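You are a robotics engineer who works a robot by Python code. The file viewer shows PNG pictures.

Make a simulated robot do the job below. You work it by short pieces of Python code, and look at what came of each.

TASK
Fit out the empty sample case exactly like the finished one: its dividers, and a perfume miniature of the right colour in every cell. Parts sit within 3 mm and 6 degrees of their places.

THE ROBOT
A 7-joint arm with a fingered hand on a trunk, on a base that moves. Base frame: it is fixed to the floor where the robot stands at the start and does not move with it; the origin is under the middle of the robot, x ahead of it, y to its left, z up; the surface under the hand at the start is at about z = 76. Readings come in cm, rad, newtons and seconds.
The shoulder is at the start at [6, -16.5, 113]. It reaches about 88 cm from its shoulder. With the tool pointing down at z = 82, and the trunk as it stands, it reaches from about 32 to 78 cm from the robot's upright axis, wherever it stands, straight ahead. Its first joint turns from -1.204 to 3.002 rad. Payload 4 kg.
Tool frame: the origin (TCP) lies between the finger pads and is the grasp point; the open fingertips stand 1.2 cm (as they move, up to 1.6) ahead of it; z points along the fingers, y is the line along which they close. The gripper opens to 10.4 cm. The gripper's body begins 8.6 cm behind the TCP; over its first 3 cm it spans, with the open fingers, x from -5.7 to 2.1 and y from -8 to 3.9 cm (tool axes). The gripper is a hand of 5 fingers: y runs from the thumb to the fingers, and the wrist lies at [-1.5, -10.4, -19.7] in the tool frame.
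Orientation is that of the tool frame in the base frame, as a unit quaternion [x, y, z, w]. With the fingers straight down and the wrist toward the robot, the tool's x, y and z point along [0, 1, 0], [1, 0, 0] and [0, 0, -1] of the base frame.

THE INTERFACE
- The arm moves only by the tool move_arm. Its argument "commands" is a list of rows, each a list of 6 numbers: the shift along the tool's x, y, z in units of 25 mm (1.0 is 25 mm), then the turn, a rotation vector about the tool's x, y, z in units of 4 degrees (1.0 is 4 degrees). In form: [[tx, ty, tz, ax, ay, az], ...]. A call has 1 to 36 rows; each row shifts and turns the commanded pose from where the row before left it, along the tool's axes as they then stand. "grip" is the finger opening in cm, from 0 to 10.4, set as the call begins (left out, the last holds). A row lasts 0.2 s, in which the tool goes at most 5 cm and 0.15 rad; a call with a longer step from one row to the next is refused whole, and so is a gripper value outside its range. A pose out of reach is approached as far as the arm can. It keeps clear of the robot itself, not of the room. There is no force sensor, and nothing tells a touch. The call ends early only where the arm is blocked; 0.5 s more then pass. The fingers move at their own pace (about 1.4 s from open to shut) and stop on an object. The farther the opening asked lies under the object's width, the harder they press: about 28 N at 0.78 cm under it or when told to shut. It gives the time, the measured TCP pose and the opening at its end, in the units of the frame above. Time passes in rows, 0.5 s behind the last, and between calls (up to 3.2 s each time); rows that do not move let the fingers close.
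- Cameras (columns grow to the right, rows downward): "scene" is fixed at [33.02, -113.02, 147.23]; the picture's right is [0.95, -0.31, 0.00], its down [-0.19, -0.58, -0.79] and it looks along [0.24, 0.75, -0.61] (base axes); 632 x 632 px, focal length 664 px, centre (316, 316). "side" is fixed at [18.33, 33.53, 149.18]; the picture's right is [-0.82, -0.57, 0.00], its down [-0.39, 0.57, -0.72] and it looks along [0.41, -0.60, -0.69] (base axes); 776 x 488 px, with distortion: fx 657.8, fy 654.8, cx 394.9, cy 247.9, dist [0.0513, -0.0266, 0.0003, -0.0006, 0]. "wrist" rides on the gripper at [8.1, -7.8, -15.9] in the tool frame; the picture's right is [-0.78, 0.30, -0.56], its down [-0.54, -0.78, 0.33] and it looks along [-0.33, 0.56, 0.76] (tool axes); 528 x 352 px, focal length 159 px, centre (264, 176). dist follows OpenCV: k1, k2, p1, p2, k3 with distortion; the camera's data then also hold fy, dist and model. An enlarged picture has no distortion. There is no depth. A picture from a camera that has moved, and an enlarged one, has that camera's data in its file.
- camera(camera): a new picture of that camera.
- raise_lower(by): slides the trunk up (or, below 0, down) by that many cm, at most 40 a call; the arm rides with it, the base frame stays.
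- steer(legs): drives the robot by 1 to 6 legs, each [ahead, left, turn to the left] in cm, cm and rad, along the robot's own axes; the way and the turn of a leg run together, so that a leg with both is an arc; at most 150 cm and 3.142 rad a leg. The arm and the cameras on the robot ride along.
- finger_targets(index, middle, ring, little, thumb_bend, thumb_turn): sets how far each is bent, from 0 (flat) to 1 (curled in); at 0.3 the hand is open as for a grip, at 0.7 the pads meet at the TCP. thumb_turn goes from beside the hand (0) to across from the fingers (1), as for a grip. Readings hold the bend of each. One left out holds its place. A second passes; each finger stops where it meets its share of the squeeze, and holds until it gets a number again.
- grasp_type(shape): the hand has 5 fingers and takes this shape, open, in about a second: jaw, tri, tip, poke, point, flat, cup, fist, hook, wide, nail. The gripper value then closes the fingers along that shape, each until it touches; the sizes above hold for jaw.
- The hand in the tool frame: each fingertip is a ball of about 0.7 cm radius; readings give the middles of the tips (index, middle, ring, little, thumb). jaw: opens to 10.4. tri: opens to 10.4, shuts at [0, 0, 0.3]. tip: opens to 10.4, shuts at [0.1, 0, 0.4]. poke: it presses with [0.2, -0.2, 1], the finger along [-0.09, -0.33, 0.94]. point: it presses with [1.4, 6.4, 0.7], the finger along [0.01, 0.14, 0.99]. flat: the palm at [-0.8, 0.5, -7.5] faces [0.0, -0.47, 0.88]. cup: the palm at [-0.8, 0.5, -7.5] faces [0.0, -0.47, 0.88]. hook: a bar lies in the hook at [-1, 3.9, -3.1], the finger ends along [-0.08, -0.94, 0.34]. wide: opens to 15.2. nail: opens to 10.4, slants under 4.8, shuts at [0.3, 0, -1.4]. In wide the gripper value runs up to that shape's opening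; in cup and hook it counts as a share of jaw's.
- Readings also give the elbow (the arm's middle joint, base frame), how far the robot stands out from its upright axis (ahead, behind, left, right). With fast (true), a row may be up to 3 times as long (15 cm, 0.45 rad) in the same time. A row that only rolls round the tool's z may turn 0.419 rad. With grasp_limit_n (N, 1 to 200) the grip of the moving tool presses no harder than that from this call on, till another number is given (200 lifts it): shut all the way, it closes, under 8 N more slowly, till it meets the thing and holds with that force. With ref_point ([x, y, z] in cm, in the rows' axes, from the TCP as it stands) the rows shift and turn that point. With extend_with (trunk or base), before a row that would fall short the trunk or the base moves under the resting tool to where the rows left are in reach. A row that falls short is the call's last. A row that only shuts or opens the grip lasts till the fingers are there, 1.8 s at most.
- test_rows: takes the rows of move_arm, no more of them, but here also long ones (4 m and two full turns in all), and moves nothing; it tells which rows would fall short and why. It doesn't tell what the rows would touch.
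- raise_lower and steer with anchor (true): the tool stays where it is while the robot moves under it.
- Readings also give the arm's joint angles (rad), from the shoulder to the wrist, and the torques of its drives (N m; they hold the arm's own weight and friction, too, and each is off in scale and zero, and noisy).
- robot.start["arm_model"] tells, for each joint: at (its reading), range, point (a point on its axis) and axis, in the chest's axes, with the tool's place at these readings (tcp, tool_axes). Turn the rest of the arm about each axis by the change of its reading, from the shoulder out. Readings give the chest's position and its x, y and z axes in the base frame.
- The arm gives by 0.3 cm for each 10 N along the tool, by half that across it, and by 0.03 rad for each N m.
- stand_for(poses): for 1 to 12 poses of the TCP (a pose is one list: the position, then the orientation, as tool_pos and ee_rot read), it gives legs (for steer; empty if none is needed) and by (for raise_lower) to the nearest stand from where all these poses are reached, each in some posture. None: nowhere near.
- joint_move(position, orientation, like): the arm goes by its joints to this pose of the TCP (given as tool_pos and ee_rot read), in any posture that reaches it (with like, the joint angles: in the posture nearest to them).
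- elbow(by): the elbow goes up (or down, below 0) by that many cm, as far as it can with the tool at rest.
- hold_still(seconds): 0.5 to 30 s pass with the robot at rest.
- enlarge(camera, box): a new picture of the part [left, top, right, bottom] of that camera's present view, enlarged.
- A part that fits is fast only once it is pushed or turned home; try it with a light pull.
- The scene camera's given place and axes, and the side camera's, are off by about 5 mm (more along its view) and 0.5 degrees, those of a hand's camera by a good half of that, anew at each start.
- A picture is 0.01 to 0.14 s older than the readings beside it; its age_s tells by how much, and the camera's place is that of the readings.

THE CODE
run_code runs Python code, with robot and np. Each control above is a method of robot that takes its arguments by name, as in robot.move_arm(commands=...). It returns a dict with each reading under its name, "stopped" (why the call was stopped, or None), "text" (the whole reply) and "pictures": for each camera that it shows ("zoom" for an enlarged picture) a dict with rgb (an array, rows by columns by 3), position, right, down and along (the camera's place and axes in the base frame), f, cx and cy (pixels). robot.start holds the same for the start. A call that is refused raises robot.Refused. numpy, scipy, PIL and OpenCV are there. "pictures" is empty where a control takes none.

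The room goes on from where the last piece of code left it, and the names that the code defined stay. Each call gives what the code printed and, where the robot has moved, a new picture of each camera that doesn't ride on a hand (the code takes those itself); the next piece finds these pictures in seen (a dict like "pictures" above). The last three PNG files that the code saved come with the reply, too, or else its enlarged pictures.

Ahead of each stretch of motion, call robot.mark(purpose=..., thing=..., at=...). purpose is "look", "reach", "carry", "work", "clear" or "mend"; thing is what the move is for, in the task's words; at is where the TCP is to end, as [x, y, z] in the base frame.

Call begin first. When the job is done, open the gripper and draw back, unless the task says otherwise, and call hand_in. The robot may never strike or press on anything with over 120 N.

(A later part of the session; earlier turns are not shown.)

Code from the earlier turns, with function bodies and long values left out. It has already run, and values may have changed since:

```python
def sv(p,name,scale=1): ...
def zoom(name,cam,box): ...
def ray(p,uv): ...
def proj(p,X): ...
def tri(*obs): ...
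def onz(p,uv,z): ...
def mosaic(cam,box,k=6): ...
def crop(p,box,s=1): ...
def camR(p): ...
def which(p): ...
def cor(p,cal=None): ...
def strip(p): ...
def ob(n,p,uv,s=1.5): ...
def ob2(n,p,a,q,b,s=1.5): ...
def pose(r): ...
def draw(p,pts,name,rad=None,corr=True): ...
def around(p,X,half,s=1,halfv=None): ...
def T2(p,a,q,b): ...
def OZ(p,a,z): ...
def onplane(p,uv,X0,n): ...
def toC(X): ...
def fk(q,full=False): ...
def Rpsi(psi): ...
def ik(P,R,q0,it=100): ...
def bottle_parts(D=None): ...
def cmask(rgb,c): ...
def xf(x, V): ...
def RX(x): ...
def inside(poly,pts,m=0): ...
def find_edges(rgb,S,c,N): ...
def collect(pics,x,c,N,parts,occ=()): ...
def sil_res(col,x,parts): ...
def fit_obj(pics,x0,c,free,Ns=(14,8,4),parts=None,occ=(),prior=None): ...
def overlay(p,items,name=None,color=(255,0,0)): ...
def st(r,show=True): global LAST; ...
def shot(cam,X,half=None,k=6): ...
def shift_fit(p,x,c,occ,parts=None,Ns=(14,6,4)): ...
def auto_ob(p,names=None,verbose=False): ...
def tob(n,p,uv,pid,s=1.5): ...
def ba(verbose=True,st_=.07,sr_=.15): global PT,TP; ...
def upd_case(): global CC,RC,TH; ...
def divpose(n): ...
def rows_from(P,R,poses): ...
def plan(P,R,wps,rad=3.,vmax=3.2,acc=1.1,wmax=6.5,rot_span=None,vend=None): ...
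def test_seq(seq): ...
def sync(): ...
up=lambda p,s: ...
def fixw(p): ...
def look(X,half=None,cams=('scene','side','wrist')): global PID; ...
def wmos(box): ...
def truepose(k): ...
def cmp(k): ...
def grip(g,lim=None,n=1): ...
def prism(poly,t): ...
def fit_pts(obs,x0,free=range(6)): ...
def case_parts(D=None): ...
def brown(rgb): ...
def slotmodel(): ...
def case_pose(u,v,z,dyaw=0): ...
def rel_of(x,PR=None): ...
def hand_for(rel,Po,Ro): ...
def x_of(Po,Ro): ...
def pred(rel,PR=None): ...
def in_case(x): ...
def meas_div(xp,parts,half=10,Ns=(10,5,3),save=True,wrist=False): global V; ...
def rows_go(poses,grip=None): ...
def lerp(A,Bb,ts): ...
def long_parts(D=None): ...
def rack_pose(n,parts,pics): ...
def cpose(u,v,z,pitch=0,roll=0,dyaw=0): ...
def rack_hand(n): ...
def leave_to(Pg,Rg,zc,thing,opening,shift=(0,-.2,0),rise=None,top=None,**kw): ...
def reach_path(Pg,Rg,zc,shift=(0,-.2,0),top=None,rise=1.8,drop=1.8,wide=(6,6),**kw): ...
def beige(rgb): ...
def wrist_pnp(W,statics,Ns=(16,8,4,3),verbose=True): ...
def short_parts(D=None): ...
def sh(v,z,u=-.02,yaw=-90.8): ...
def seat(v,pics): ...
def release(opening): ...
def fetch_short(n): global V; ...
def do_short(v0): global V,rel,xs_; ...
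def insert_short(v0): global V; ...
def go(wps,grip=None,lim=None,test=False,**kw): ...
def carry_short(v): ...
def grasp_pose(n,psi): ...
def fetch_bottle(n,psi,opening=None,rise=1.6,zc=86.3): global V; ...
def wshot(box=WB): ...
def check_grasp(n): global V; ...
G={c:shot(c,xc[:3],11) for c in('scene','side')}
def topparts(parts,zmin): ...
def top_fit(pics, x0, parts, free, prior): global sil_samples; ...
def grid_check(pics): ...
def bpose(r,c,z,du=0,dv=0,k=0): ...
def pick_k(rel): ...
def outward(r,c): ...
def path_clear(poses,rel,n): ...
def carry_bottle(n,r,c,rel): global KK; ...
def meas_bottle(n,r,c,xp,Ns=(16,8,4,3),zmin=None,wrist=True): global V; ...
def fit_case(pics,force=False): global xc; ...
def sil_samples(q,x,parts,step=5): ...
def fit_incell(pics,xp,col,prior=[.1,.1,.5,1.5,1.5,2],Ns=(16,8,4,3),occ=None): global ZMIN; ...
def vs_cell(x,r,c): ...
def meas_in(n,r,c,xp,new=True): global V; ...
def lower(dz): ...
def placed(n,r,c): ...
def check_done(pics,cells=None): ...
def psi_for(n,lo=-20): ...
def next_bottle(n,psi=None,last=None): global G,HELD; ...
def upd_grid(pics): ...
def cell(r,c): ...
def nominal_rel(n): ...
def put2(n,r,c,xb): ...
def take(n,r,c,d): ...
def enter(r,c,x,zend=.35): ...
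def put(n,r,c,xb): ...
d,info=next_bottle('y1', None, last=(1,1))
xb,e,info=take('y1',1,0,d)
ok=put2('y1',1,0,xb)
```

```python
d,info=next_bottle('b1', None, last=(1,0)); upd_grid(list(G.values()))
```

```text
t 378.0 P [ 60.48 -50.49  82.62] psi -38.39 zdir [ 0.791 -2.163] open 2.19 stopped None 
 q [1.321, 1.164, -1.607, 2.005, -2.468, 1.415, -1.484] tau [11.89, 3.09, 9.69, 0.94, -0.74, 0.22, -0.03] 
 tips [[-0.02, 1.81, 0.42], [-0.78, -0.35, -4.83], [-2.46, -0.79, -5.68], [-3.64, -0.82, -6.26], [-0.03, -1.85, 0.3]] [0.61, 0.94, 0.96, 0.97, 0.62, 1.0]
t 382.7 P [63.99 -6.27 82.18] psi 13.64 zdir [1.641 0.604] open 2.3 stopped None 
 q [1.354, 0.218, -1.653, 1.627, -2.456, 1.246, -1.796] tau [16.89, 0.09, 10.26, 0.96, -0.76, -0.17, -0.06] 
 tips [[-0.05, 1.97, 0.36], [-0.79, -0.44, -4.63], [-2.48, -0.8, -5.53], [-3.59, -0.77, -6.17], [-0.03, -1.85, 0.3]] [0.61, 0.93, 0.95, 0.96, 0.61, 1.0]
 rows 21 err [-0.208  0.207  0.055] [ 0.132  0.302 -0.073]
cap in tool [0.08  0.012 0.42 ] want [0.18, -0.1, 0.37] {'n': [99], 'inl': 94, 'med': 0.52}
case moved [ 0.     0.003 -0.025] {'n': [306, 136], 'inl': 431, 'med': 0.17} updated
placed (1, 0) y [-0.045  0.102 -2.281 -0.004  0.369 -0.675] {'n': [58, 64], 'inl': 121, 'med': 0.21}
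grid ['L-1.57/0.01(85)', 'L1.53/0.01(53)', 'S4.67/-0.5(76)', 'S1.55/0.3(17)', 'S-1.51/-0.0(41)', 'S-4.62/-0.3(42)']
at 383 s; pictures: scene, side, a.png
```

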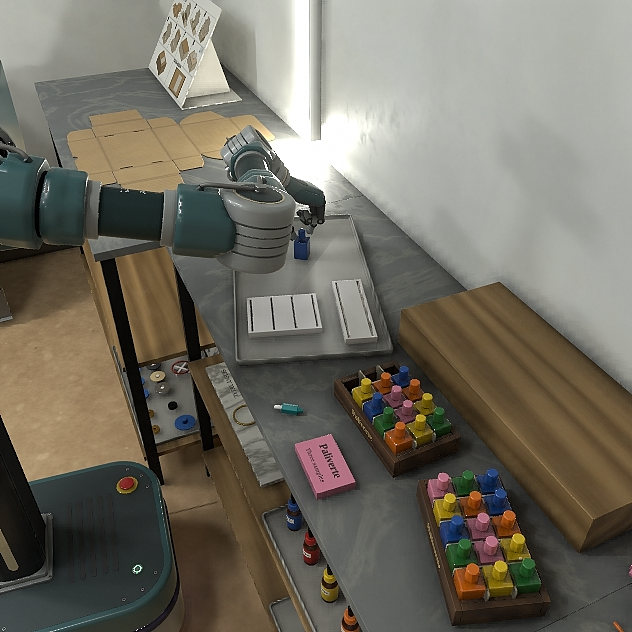

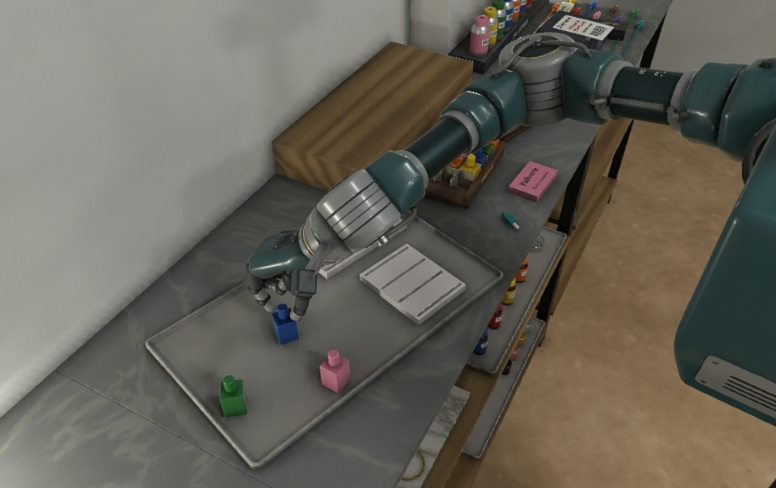

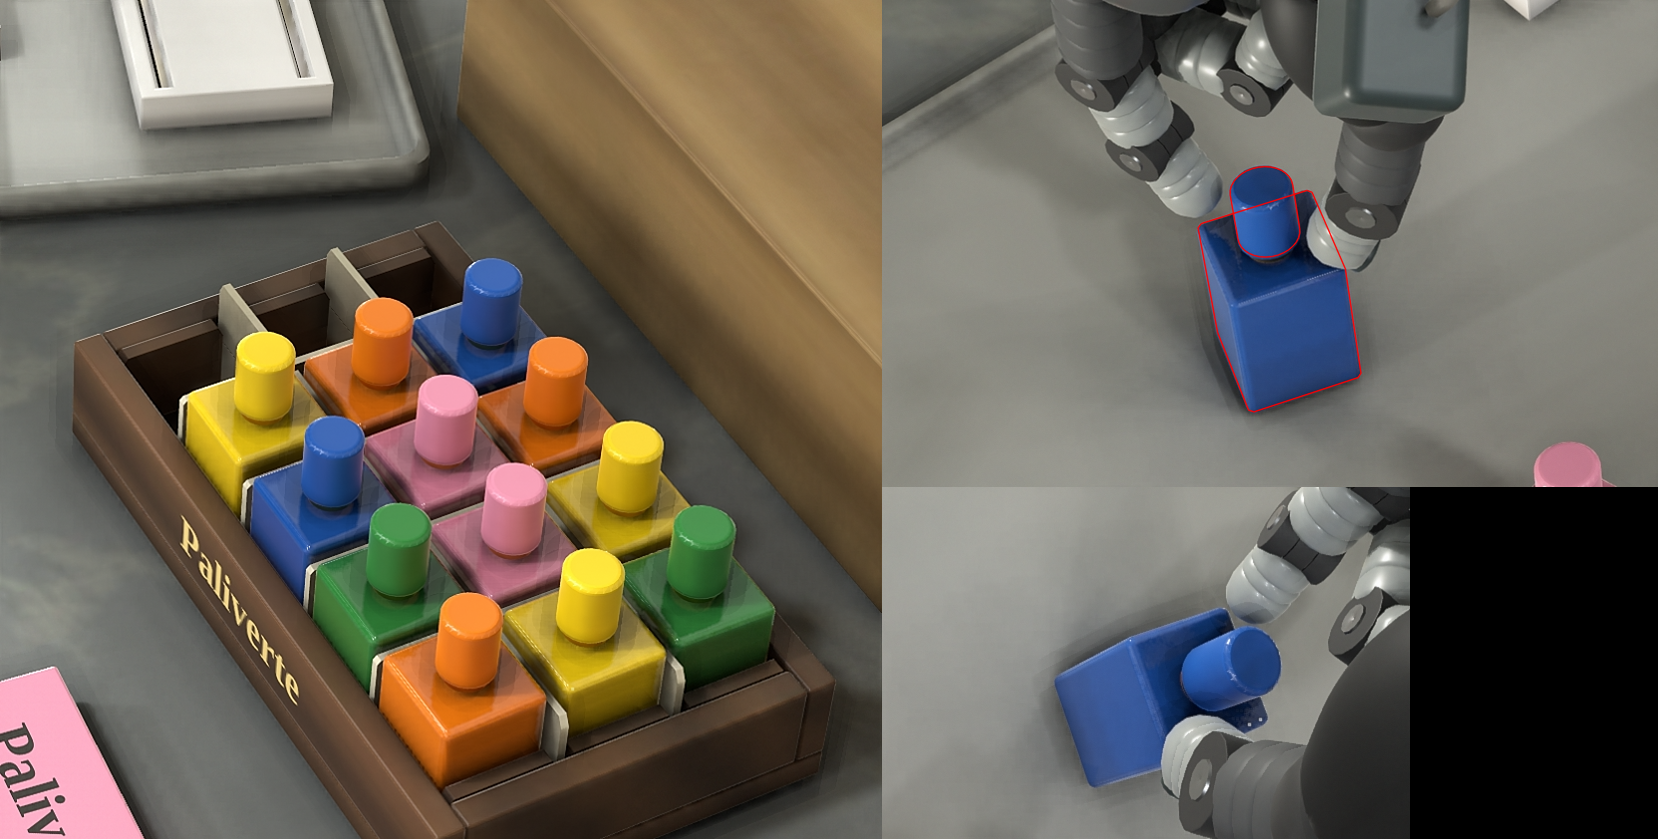

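```python
xb,e,info=take('b1',0,2,d)
```

```text
off [-0.087  0.098  0.   ]
t 384.5 P [64.03 -6.24 82.2 ] psi 13.64 zdir [1.641 0.604] open 1.18 stopped None 
 q [1.356, 0.216, -1.653, 1.625, -2.454, 1.246, -1.796] tau [17.79, -0.62, 10.99, 0.93, -0.67, -0.05, -0.07] 
 tips [[0.11, 1.06, 0.4], [-0.83, -0.24, -5.25], [-2.46, -0.85, -6.07], [-3.59, -0.84, -6.69], [-0.04, -1.25, 0.3]] [0.66, 0.97, 0.99, 1.0, 0.65, 1.0]
clearance 0.5568158464837332 88.5 5
t 389.8 P [ 65.98 -46.37  87.36] psi -37.12 zdir [ 2.812 -2.311] open 1.18 stopped None 
 q [1.389, 1.0, -1.545, 1.883, -2.417, 1.484, -1.536] tau [13.82, 1.81, 10.35, 0.58, -0.83, 0.08, -0.04] 
 tips [[0.11, 1.06, 0.4], [-0.81, -0.16, -5.81], [-2.49, -0.38, -6.62], [-3.74, -0.6, -7.18], [-0.04, -1.25, 0.3]] [0.66, 1.0, 1.0, 1.0, 0.65, 1.0]
 rows 24 err [-0.193  0.16   0.117] [-0.2   -0.023  0.259]
case moved [ 0.005 -0.008  0.045] {'n': [55, 80], 'inl': 122, 'med': 0.19} 
bottle vs cell [ 0.008  0.156  2.283 -0.438 -1.466  1.852] {'n': [88, 58], 'inl': 142, 'med': 0.26} vs pred [-0.116  0.02   0.083 -0.233 -1.512  2.152]
at 390 s; pictures: scene, side, a.png
```

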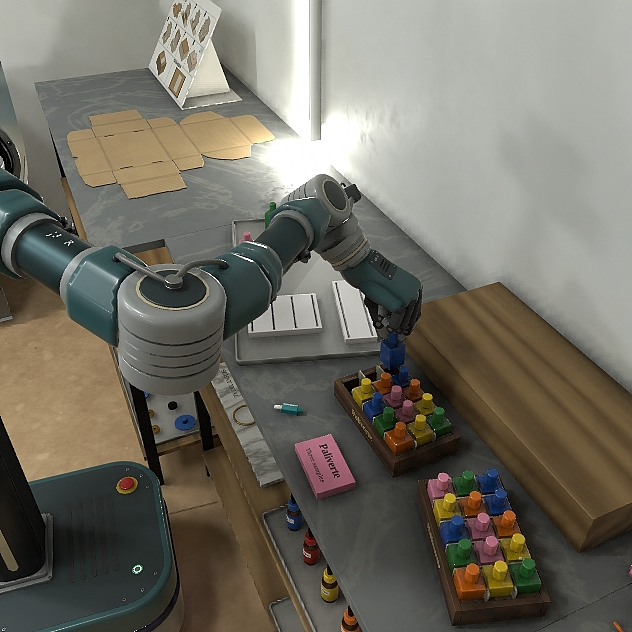

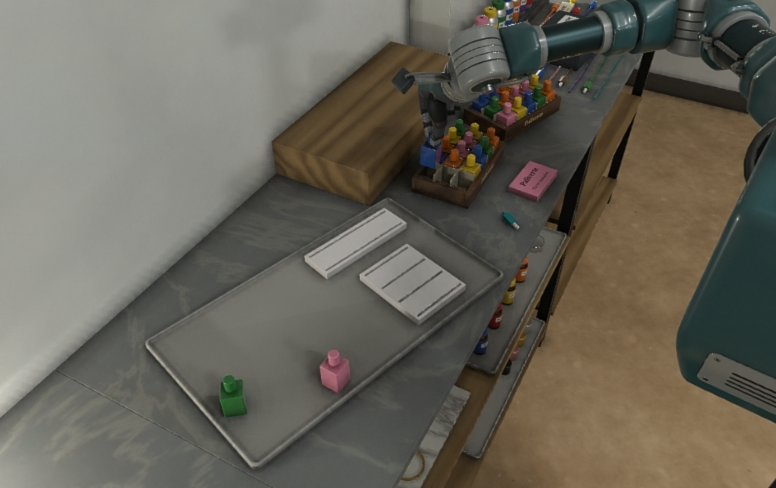

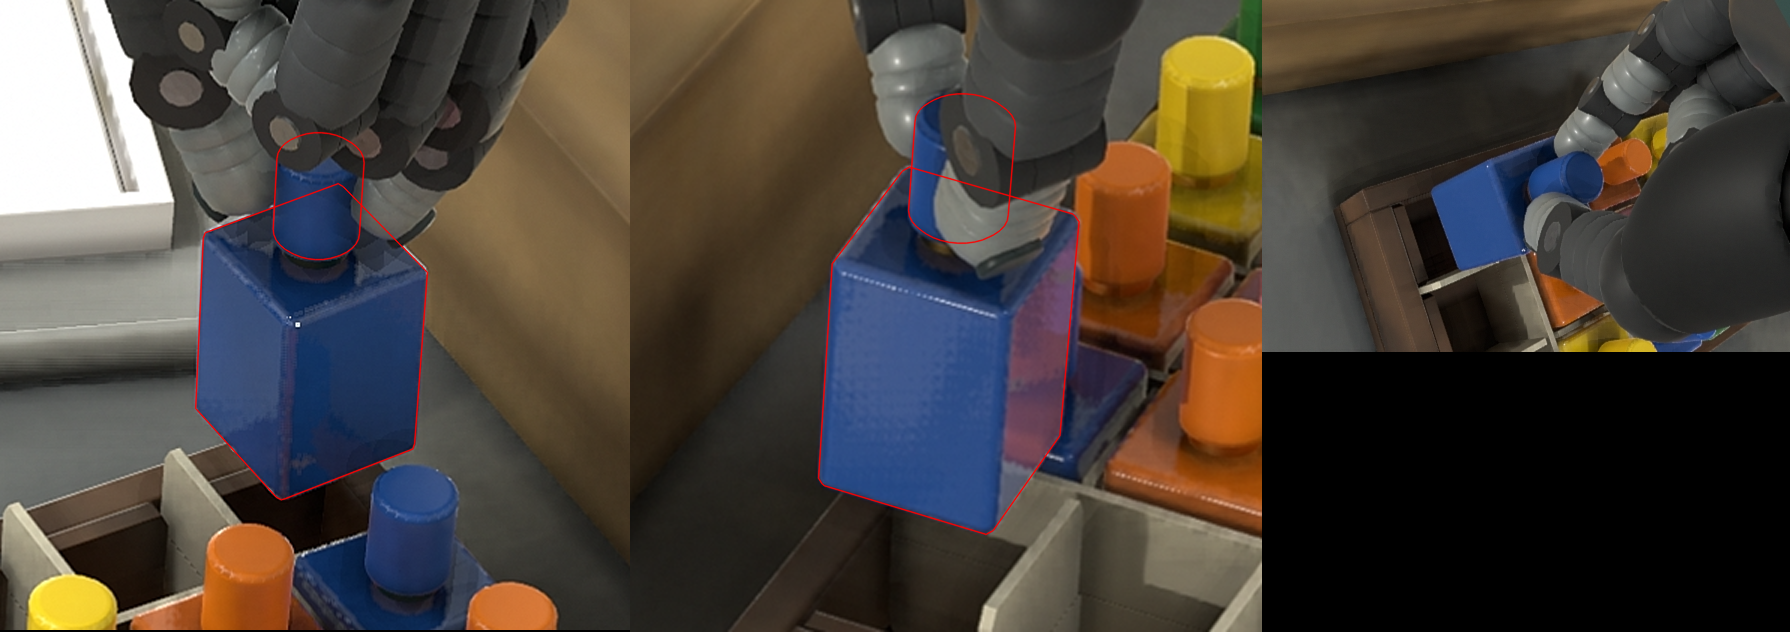

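```python
ok=put2('b1',0,2,xb)
print(ok)
```

```text
case moved [ 0.002 -0.007  0.035] {'n': [55, 74], 'inl': 119, 'med': 0.15} 
bottle vs cell [ 0.011  0.156  2.283 -0.461 -1.485  2.001] {'n': [89, 57], 'inl': 143, 'med': 0.27} vs pred [ 0.003  0.    -0.001 -0.02  -0.022  0.149]
t 392.8 P [ 66.22 -46.49  85.47] psi -39.78 zdir [ 1.028 -1.923] open 1.27 stopped None 
 q [1.363, 0.972, -1.552, 1.833, -2.41, 1.489, -1.508] tau [14.49, 2.73, 10.45, 0.85, -0.78, 0.16, -0.03] 
 tips [[0.04, 1.17, 0.39], [-0.81, -0.16, -5.81], [-2.45, -0.48, -6.56], [-3.66, -0.58, -7.03], [0.08, -1.22, 0.19]] [0.66, 1.0, 1.0, 1.0, 0.66, 1.0]
 rows 9 err [-0.082  0.25   0.164] [-0.001  0.138 -0.128]
in cell [ 0.116  0.062  0.417  0.66  -0.332 -2.532] {'n': [59, 50], 'inl': 105, 'med': 0.2} vs pred [ 0.124  0.1    0.067  0.7   -0.238 -2.232]
corr -0.1262186100045286 -0.07236648614366568
t 395.0 P [ 66.17 -46.5   82.69] psi -39.67 zdir [ 1.029 -1.922] open 1.26 stopped None 
 q [1.318, 0.96, -1.573, 1.81, -2.454, 1.447, -1.478] tau [14.31, 2.19, 10.1, 0.75, -0.85, 0.14, 0.0] 
 tips [[0.04, 1.17, 0.39], [-0.75, -0.25, -5.88], [-2.45, -0.48, -6.56], [-3.66, -0.58, -7.03], [0.08, -1.22, 0.19]] [0.66, 1.0, 1.0, 1.0, 0.66, 1.0]
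 rows 7 err [-0.017  0.329  0.081] [-0.001  0.141 -0.024]
in cell [ 0.044  0.031 -2.288  0.709 -0.046 -0.268] {'n': [7, 20], 'inl': 24, 'med': 0.3} vs pred [-0.067 -0.041 -0.008  0.009  0.29   2.264]
True
at 396 s; pictures: scene, side, a.png
```

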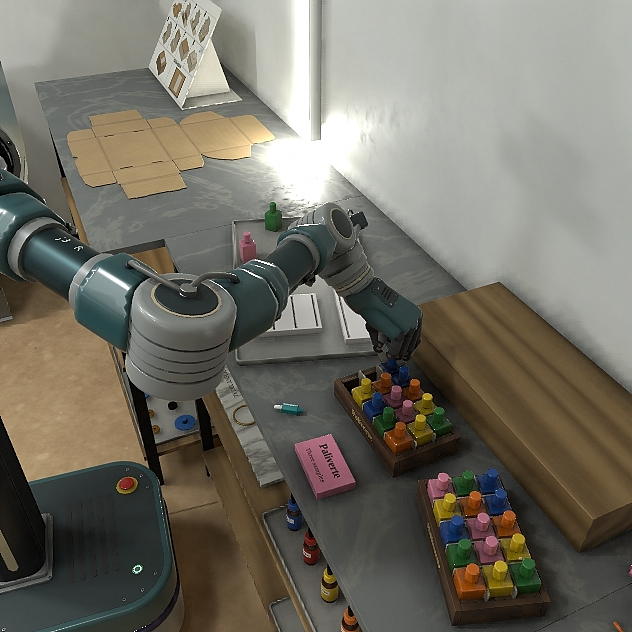

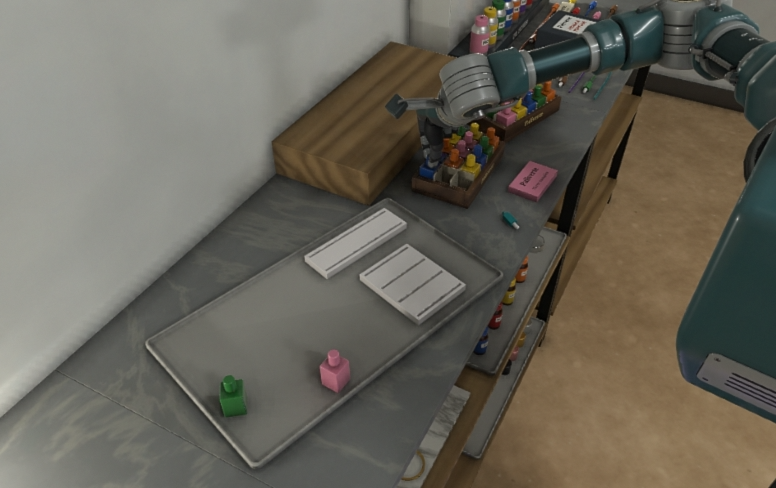

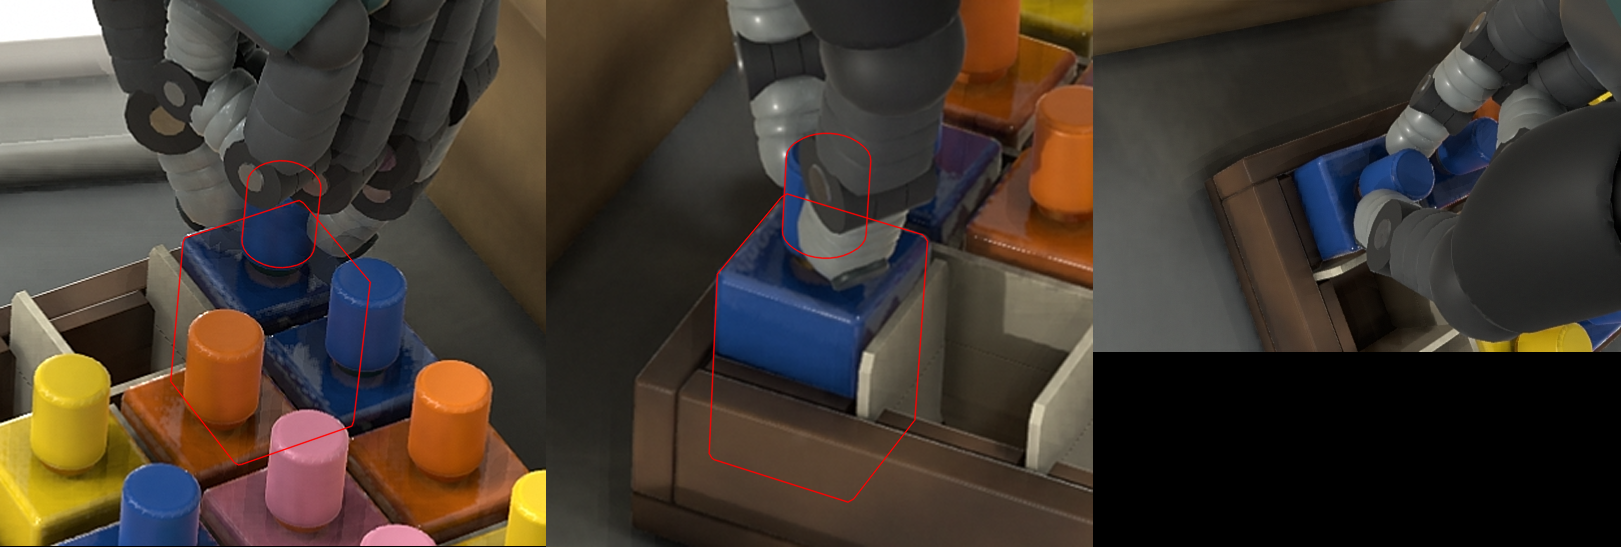

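```python
d,info=next_bottle('g1', None, last=(0,2)); upd_grid(list(G.values()))
```

```text
t 397.0 P [ 66.17 -46.5   82.72] psi -39.68 zdir [ 1.084 -1.769] open 2.33 stopped None 
 q [1.318, 0.96, -1.573, 1.81, -2.454, 1.447, -1.478] tau [14.2, 2.73, 10.04, 0.93, -0.73, 0.22, -0.03] 
 tips [[0.01, 1.81, 0.39], [-0.91, -0.44, -4.86], [-2.59, -0.73, -5.81], [-3.53, -0.83, -6.33], [0.02, -1.92, 0.33]] [0.61, 0.94, 0.97, 0.97, 0.61, 1.0]
t 402.6 P [61.37  6.09 82.06] psi -0.97 zdir [ 1.781 -0.177] open 2.38 stopped None 
 q [1.36, -0.22, -1.677, 1.265, -2.436, 1.454, -1.532] tau [16.03, -1.22, 8.79, 0.98, -0.81, 0.15, 0.0] 
 tips [[0.01, 1.81, 0.39], [-0.93, -0.43, -4.77], [-2.56, -0.74, -5.45], [-3.6, -0.75, -6.19], [0.02, -1.92, 0.33]] [0.61, 0.93, 0.95, 0.96, 0.61, 1.0]
 rows 23 err [-0.199  0.243 -0.065] [-0.144  0.218 -0.166]
cap in tool [0.117 0.095 0.302] want [0.18, -0.1, 0.37] {'n': [93], 'inl': 92, 'med': 0.23}
case moved [ 0.001 -0.002  0.005] {'n': [274, 43], 'inl': 307, 'med': 0.12} updated
placed (0, 2) b [ 0.012  0.021 -2.31  -0.209  0.148 -0.773] {'n': [51], 'inl': 51, 'med': 0.27}
grid ['L-1.57/-0.00(60)', 'L1.50/0.01(49)', 'S4.67/-0.9(26)', 'S1.55/0.2(9)', 'S-1.51/0.1(32)', 'S-4.62/-0.2(30)']
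at 403 s; pictures: scene, side, a.png
```

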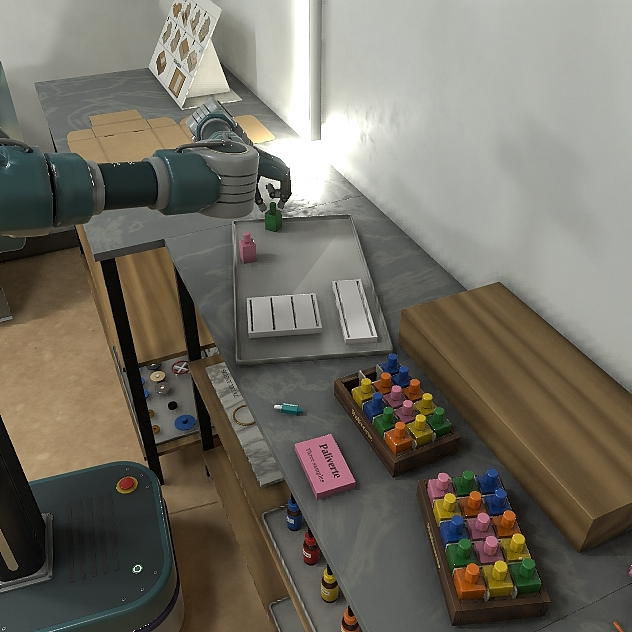

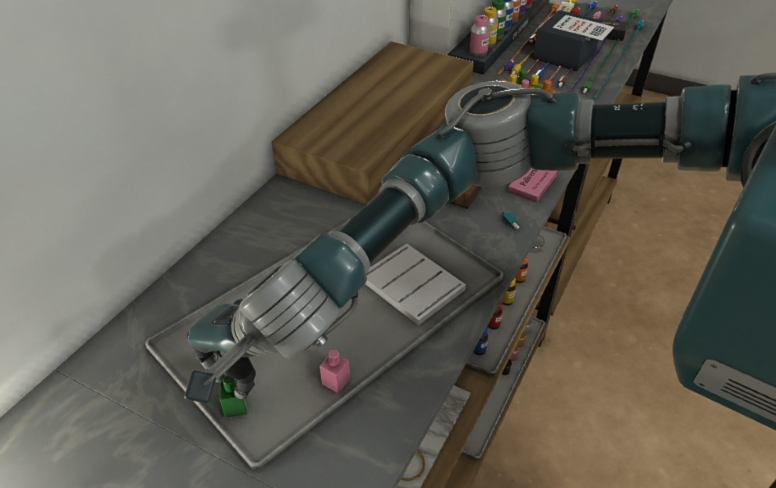

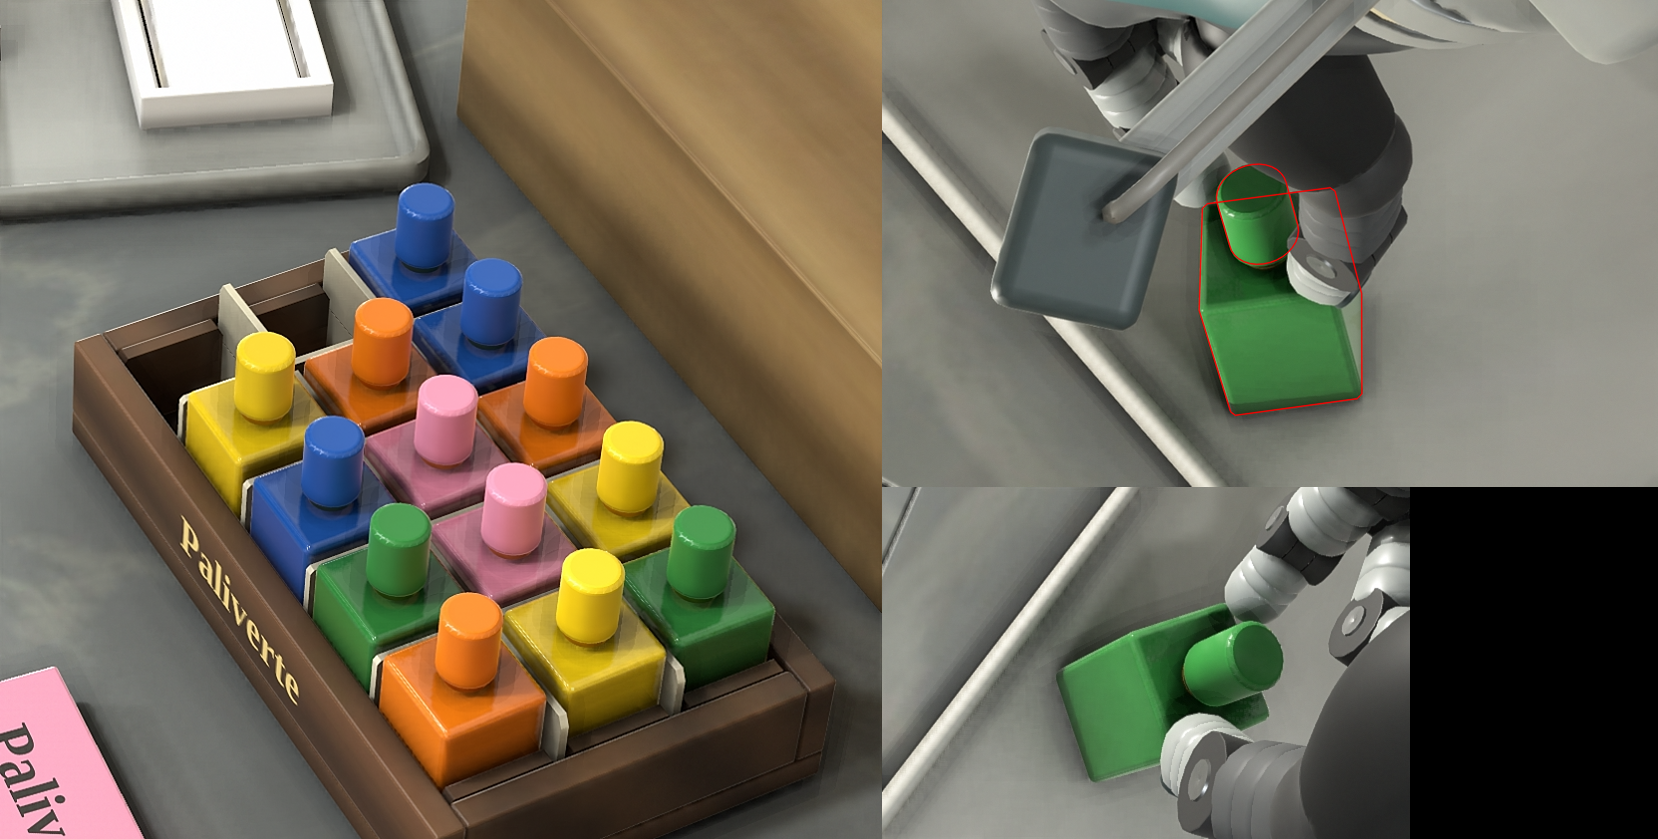

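```python
xb,e,info=take('g1',0,1,d)
```

```text
off [-0.079  0.211  0.   ]
t 404.4 P [61.37  6.1  82.04] psi -0.97 zdir [ 1.781 -0.177] open 1.37 stopped None 
 q [1.358, -0.22, -1.677, 1.265, -2.436, 1.454, -1.532] tau [16.46, -1.79, 9.34, 0.83, -0.79, 0.15, -0.04] 
 tips [[0.01, 1.09, 0.3], [-0.98, -0.3, -5.27], [-2.51, -0.79, -6.1], [-3.53, -0.81, -6.65], [-0.05, -1.33, 0.17]] [0.67, 0.97, 0.99, 1.0, 0.65, 1.0]
clearance 0.5058541133362682 88.5 5
t 411.0 P [ 62.85 -46.78  87.32] psi -37.38 zdir [ 2.603 -2.163] open 1.38 stopped None 
 q [1.405, 1.072, -1.567, 2.0, -2.412, 1.513, -1.496] tau [13.2, 2.26, 10.47, 0.47, -0.75, 0.13, -0.07] 
 tips [[0.01, 1.09, 0.3], [-0.77, -0.2, -5.92], [-2.53, -0.39, -6.54], [-3.69, -0.48, -7.07], [-0.05, -1.33, 0.17]] [0.67, 1.0, 1.0, 1.0, 0.65, 1.0]
 rows 27 err [-0.106  0.186  0.077] [-0.039  0.177 -0.002]
case moved [ 0.005 -0.011  0.046] {'n': [84, 140], 'inl': 209, 'med': 0.29} 
bottle vs cell [ 0.02   0.239  2.418 -0.068 -2.566  2.203] {'n': [75, 64], 'inl': 129, 'med': 0.34} vs pred [ 0.003  0.121  0.218  0.286 -2.551  2.503]
at 411 s; pictures: scene, side, a.png
```

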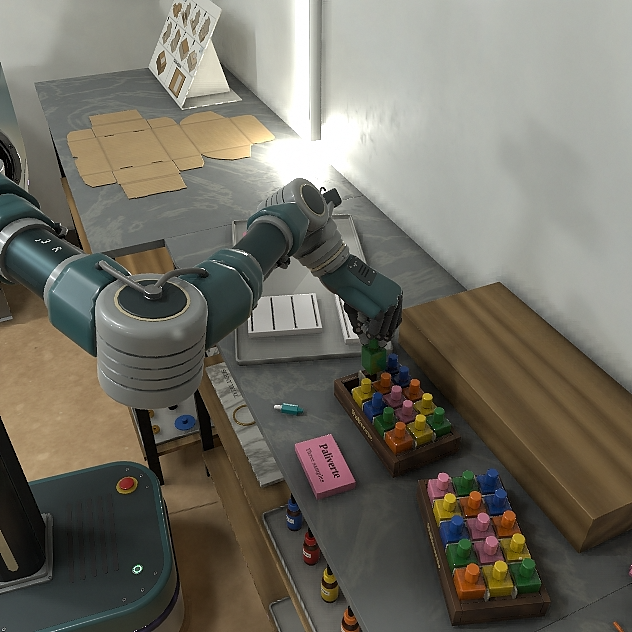

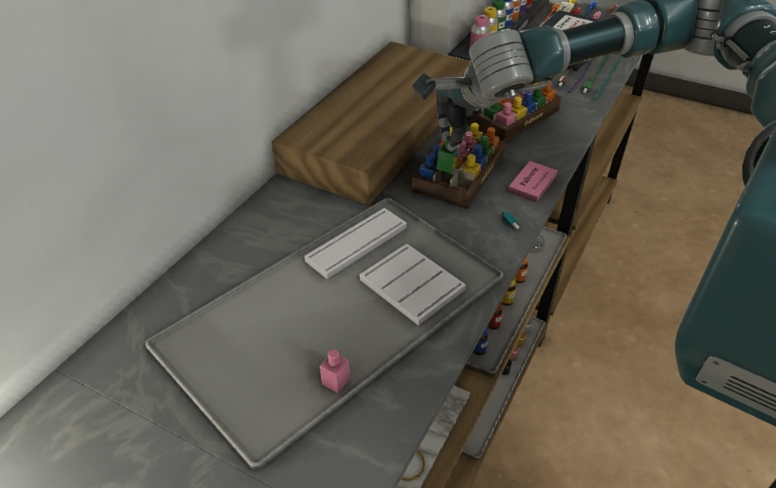

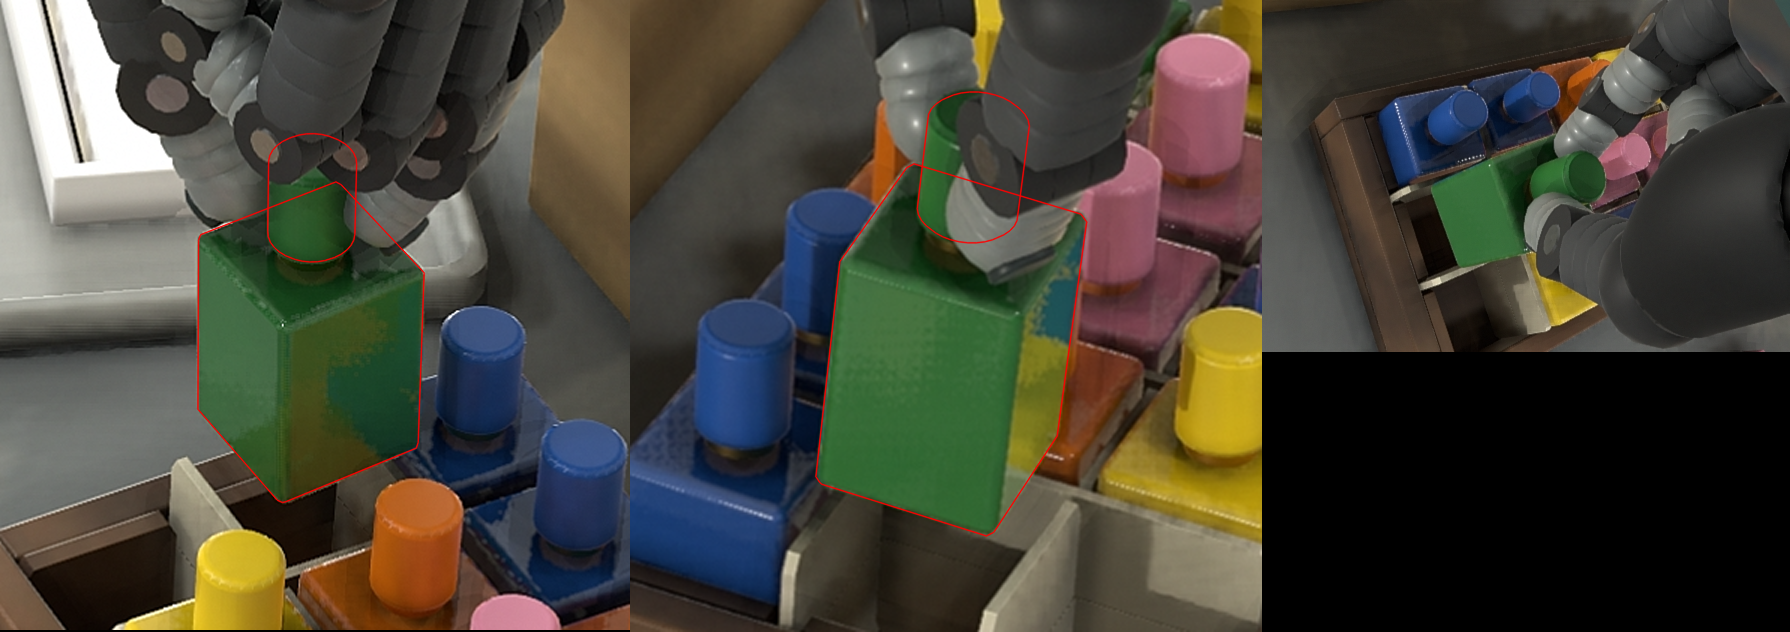

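```python
ok=put2('g1',0,1,xb)
print(ok)
```

```text
case moved [ 0.005 -0.01   0.043] {'n': [83, 134], 'inl': 204, 'med': 0.29} 
bottle vs cell [ 0.02   0.234  2.418 -0.097 -2.61   2.089] {'n': [74, 65], 'inl': 126, 'med': 0.38} vs pred [ 0.001 -0.005  0.001 -0.023 -0.047 -0.114]
t 414.0 P [ 63.03 -46.95  85.33] psi -39.41 zdir [-0.052 -2.305] open 1.38 stopped None 
 q [1.381, 1.037, -1.58, 1.943, -2.398, 1.522, -1.484] tau [13.2, 2.03, 9.96, 0.76, -0.83, 0.14, -0.04] 
 tips [[0.01, 1.09, 0.3], [-0.77, -0.2, -5.92], [-2.53, -0.39, -6.54], [-3.69, -0.48, -7.07], [-0.05, -1.33, 0.17]] [0.67, 1.0, 1.0, 1.0, 0.65, 1.0]
 rows 9 err [-0.172  0.252  0.156] [0.087 0.148 0.283]
in cell [-0.034  0.024  0.363 -0.001  0.05  -1.787] {'n': [61, 58], 'inl': 96, 'med': 0.25} vs pred [-0.039  0.039  0.013 -0.008  0.049 -1.487]
corr 0.0 -0.03396411088102735
t 416.3 P [ 63.06 -47.09  82.51] psi -39.26 zdir [ 0.001 -2.41 ] open 1.38 stopped None 
 q [1.332, 1.025, -1.6, 1.916, -2.447, 1.477, -1.456] tau [13.86, 2.17, 9.87, 0.66, -0.64, 0.39, -0.05] 
 tips [[0.01, 1.09, 0.3], [-0.77, -0.2, -5.92], [-2.53, -0.39, -6.54], [-3.69, -0.48, -7.07], [-0.05, -1.33, 0.17]] [0.67, 1.0, 1.0, 1.0, 0.65, 1.0]
 rows 7 err [-0.146  0.146 -0.021] [-0.018  0.102  0.437]
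in cell [ 0.011 -0.043 -2.348  0.307  0.318 -0.794] {'n': [9, 15], 'inl': 21, 'med': 0.3} vs pred [ 0.053 -0.06  -0.068  0.268  0.308  0.993]
True
at 417 s; pictures: scene, side, a.png
```

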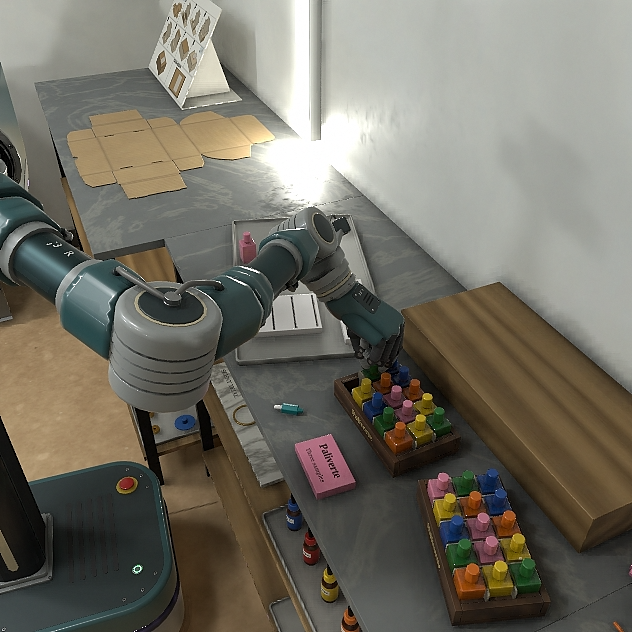

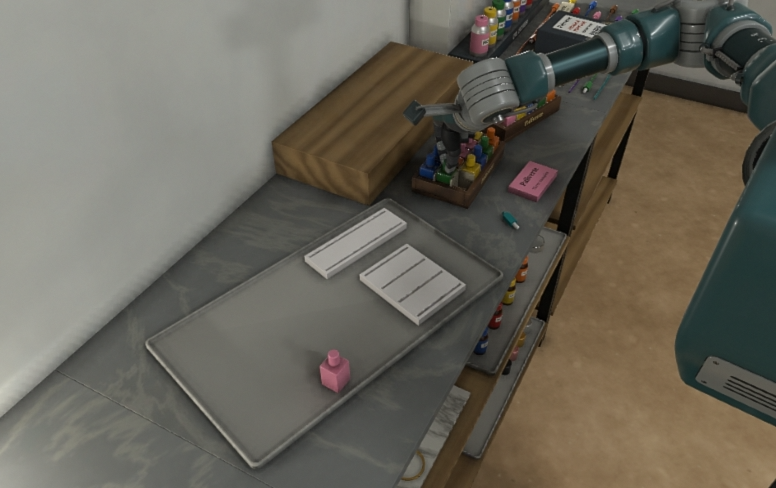

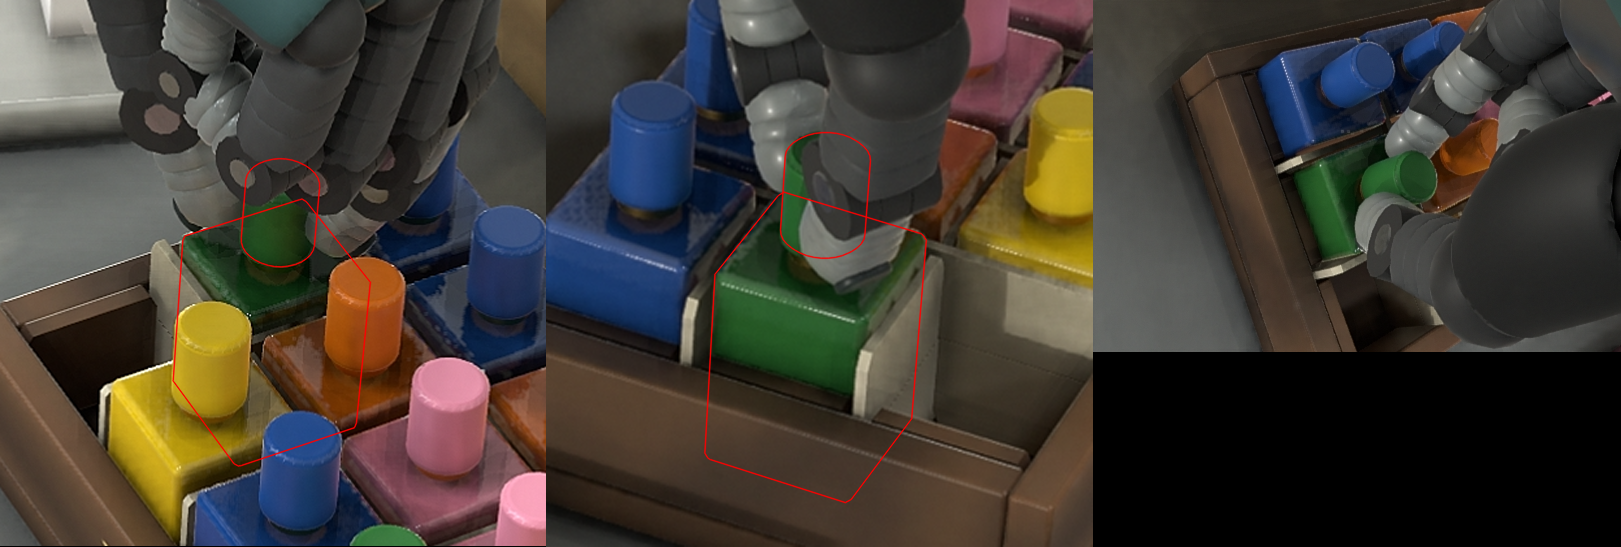

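```python
d,info=next_bottle('p3', -42, last=(0,1)); upd_grid(list(G.values()))
```

```text
t 418.1 P [ 63.1  -47.05  82.53] psi -39.41 zdir [ 0.101 -2.36 ] open 2.31 stopped None 
 q [1.332, 1.023, -1.6, 1.915, -2.447, 1.478, -1.456] tau [13.27, 2.78, 9.81, 0.91, -0.74, 0.26, -0.04] 
 tips [[0.0, 1.75, 0.4], [-0.78, -0.36, -5.25], [-2.6, -0.75, -6.04], [-3.66, -0.72, -6.59], [0.04, -1.91, 0.34]] [0.61, 0.97, 0.98, 0.99, 0.61, 1.0]
t 423.3 P [53.15 -4.28 82.08] psi -42.10 zdir [ 1.279 -1.187] open 2.49 stopped None 
 q [1.391, -0.143, -1.747, 1.557, -2.185, 1.948, -0.724] tau [14.73, -0.5, 8.69, 0.91, -0.56, 0.73, 0.0] 
 tips [[0.02, 1.91, 0.41], [-0.88, -0.37, -4.7], [-2.45, -0.72, -5.54], [-3.53, -0.77, -6.16], [0.04, -1.91, 0.34]] [0.61, 0.93, 0.95, 0.96, 0.61, 1.0]
 rows 21 err [-0.317  0.087 -0.045] [ 0.154  0.205 -0.099]
cap in tool [0.391 0.219 0.316] want [0.18, -0.1, 0.37] {'n': [109], 'inl': 87, 'med': 0.76}
case moved [-0.001  0.    -0.008] {'n': [256, 57], 'inl': 303, 'med': 0.12} updated
placed (0, 1) g [ 0.064 -0.013 -2.353 -0.389  0.035  1.816] {'n': [48], 'inl': 48, 'med': 0.32}
grid ['L-1.58/-0.01(61)', 'L1.50/-0.02(25)', 'S4.65/-1.2(31)', 'S1.55/0.3(9)', 'S-1.51/0.1(33)', 'S-4.62/-0.2(32)']
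at 424 s; pictures: scene, side, a.png
```

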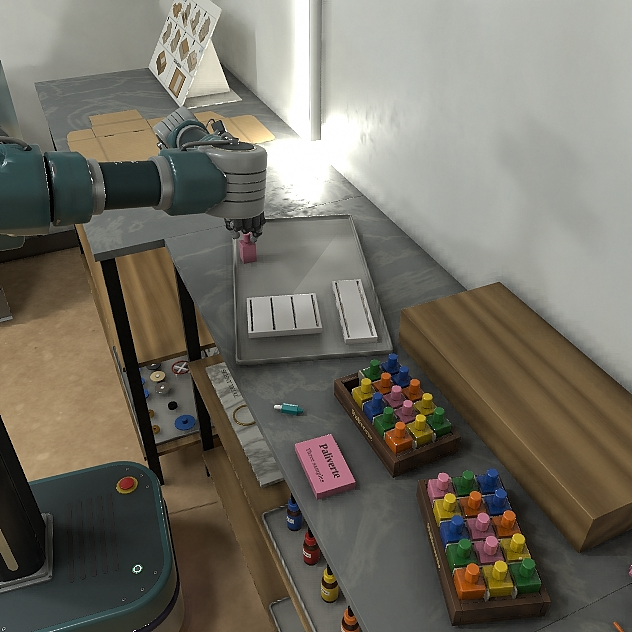

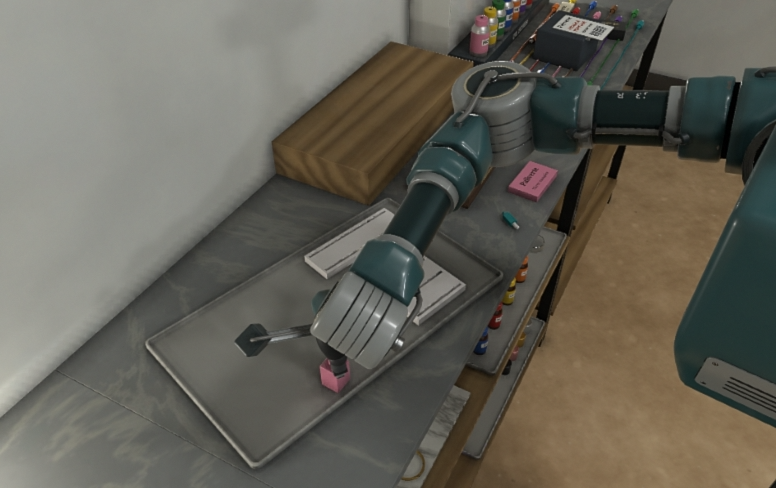

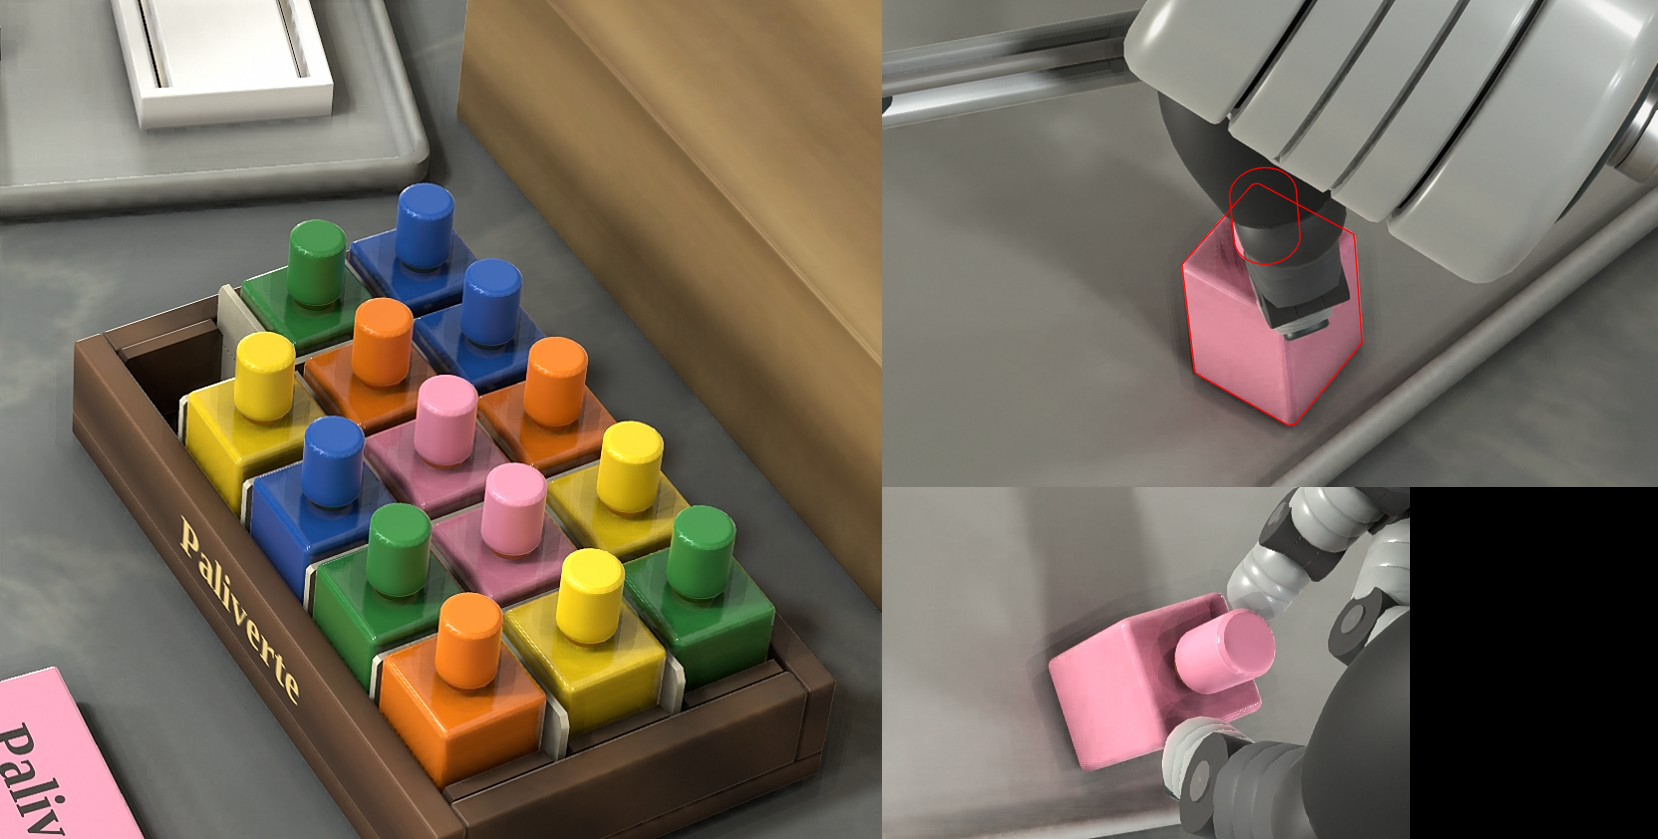

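```python
xb,e,info=take('p3',0,0,d)
```

```text
off [0.197 0.333 0.   ]
t 424.5 P [53.58 -4.25 82.09] psi -42.10 zdir [ 1.174 -1.233] open 2.49 stopped None 
 q [1.393, -0.14, -1.749, 1.55, -2.185, 1.939, -0.733] tau [15.75, -0.72, 9.32, 0.96, -0.48, 0.77, -0.03] 
 tips [[0.02, 1.91, 0.41], [-0.88, -0.37, -4.7], [-2.45, -0.72, -5.54], [-3.53, -0.77, -6.16], [0.04, -1.91, 0.34]] [0.61, 0.93, 0.95, 0.96, 0.61, 1.0]
 rows 1 err [-0.267  0.193 -0.035] [ 0.107  0.309 -0.101]
t 426.0 P [53.58 -4.22 82.13] psi -42.10 zdir [ 1.279 -1.187] open 1.36 stopped None 
 q [1.393, -0.14, -1.749, 1.55, -2.185, 1.941, -0.733] tau [15.15, -0.9, 9.05, 0.81, -0.55, 0.72, -0.03] 
 tips [[0.1, 1.34, 0.31], [-0.78, -0.29, -5.28], [-2.46, -0.76, -6.09], [-3.55, -0.82, -6.77], [0.01, -1.09, 0.16]] [0.65, 0.96, 0.99, 1.0, 0.66, 1.0]
clearance 0.5840191250749682 88.5 5
t 432.1 P [ 59.52 -47.32  87.22] psi -36.86 zdir [ 2.459 -2.1  ] open 1.36 stopped None 
 q [1.838, 1.094, -2.103, 2.112, -2.339, 1.381, -1.314] tau [12.16, -2.54, 9.71, -0.2, -0.7, 0.33, -0.03] 
 tips [[0.1, 1.34, 0.31], [-0.86, -0.22, -5.91], [-2.48, -0.48, -6.54], [-3.68, -0.62, -6.95], [0.01, -1.09, 0.16]] [0.65, 1.0, 1.0, 1.0, 0.66, 1.0]
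 rows 25 err [-0.265  0.065 -0.023] [-0.001  0.34   0.02 ]
case moved [-0.006 -0.011 -0.006] {'n': [65, 165], 'inl': 227, 'med': 0.16} 
bottle vs cell [-0.245  0.107  2.304  0.696  1.276  0.736] {'n': [77, 96], 'inl': 161, 'med': 0.37} vs pred [-0.122 -0.03   0.104  0.514  1.359  1.036]
at 433 s; pictures: scene, side, a.png
```

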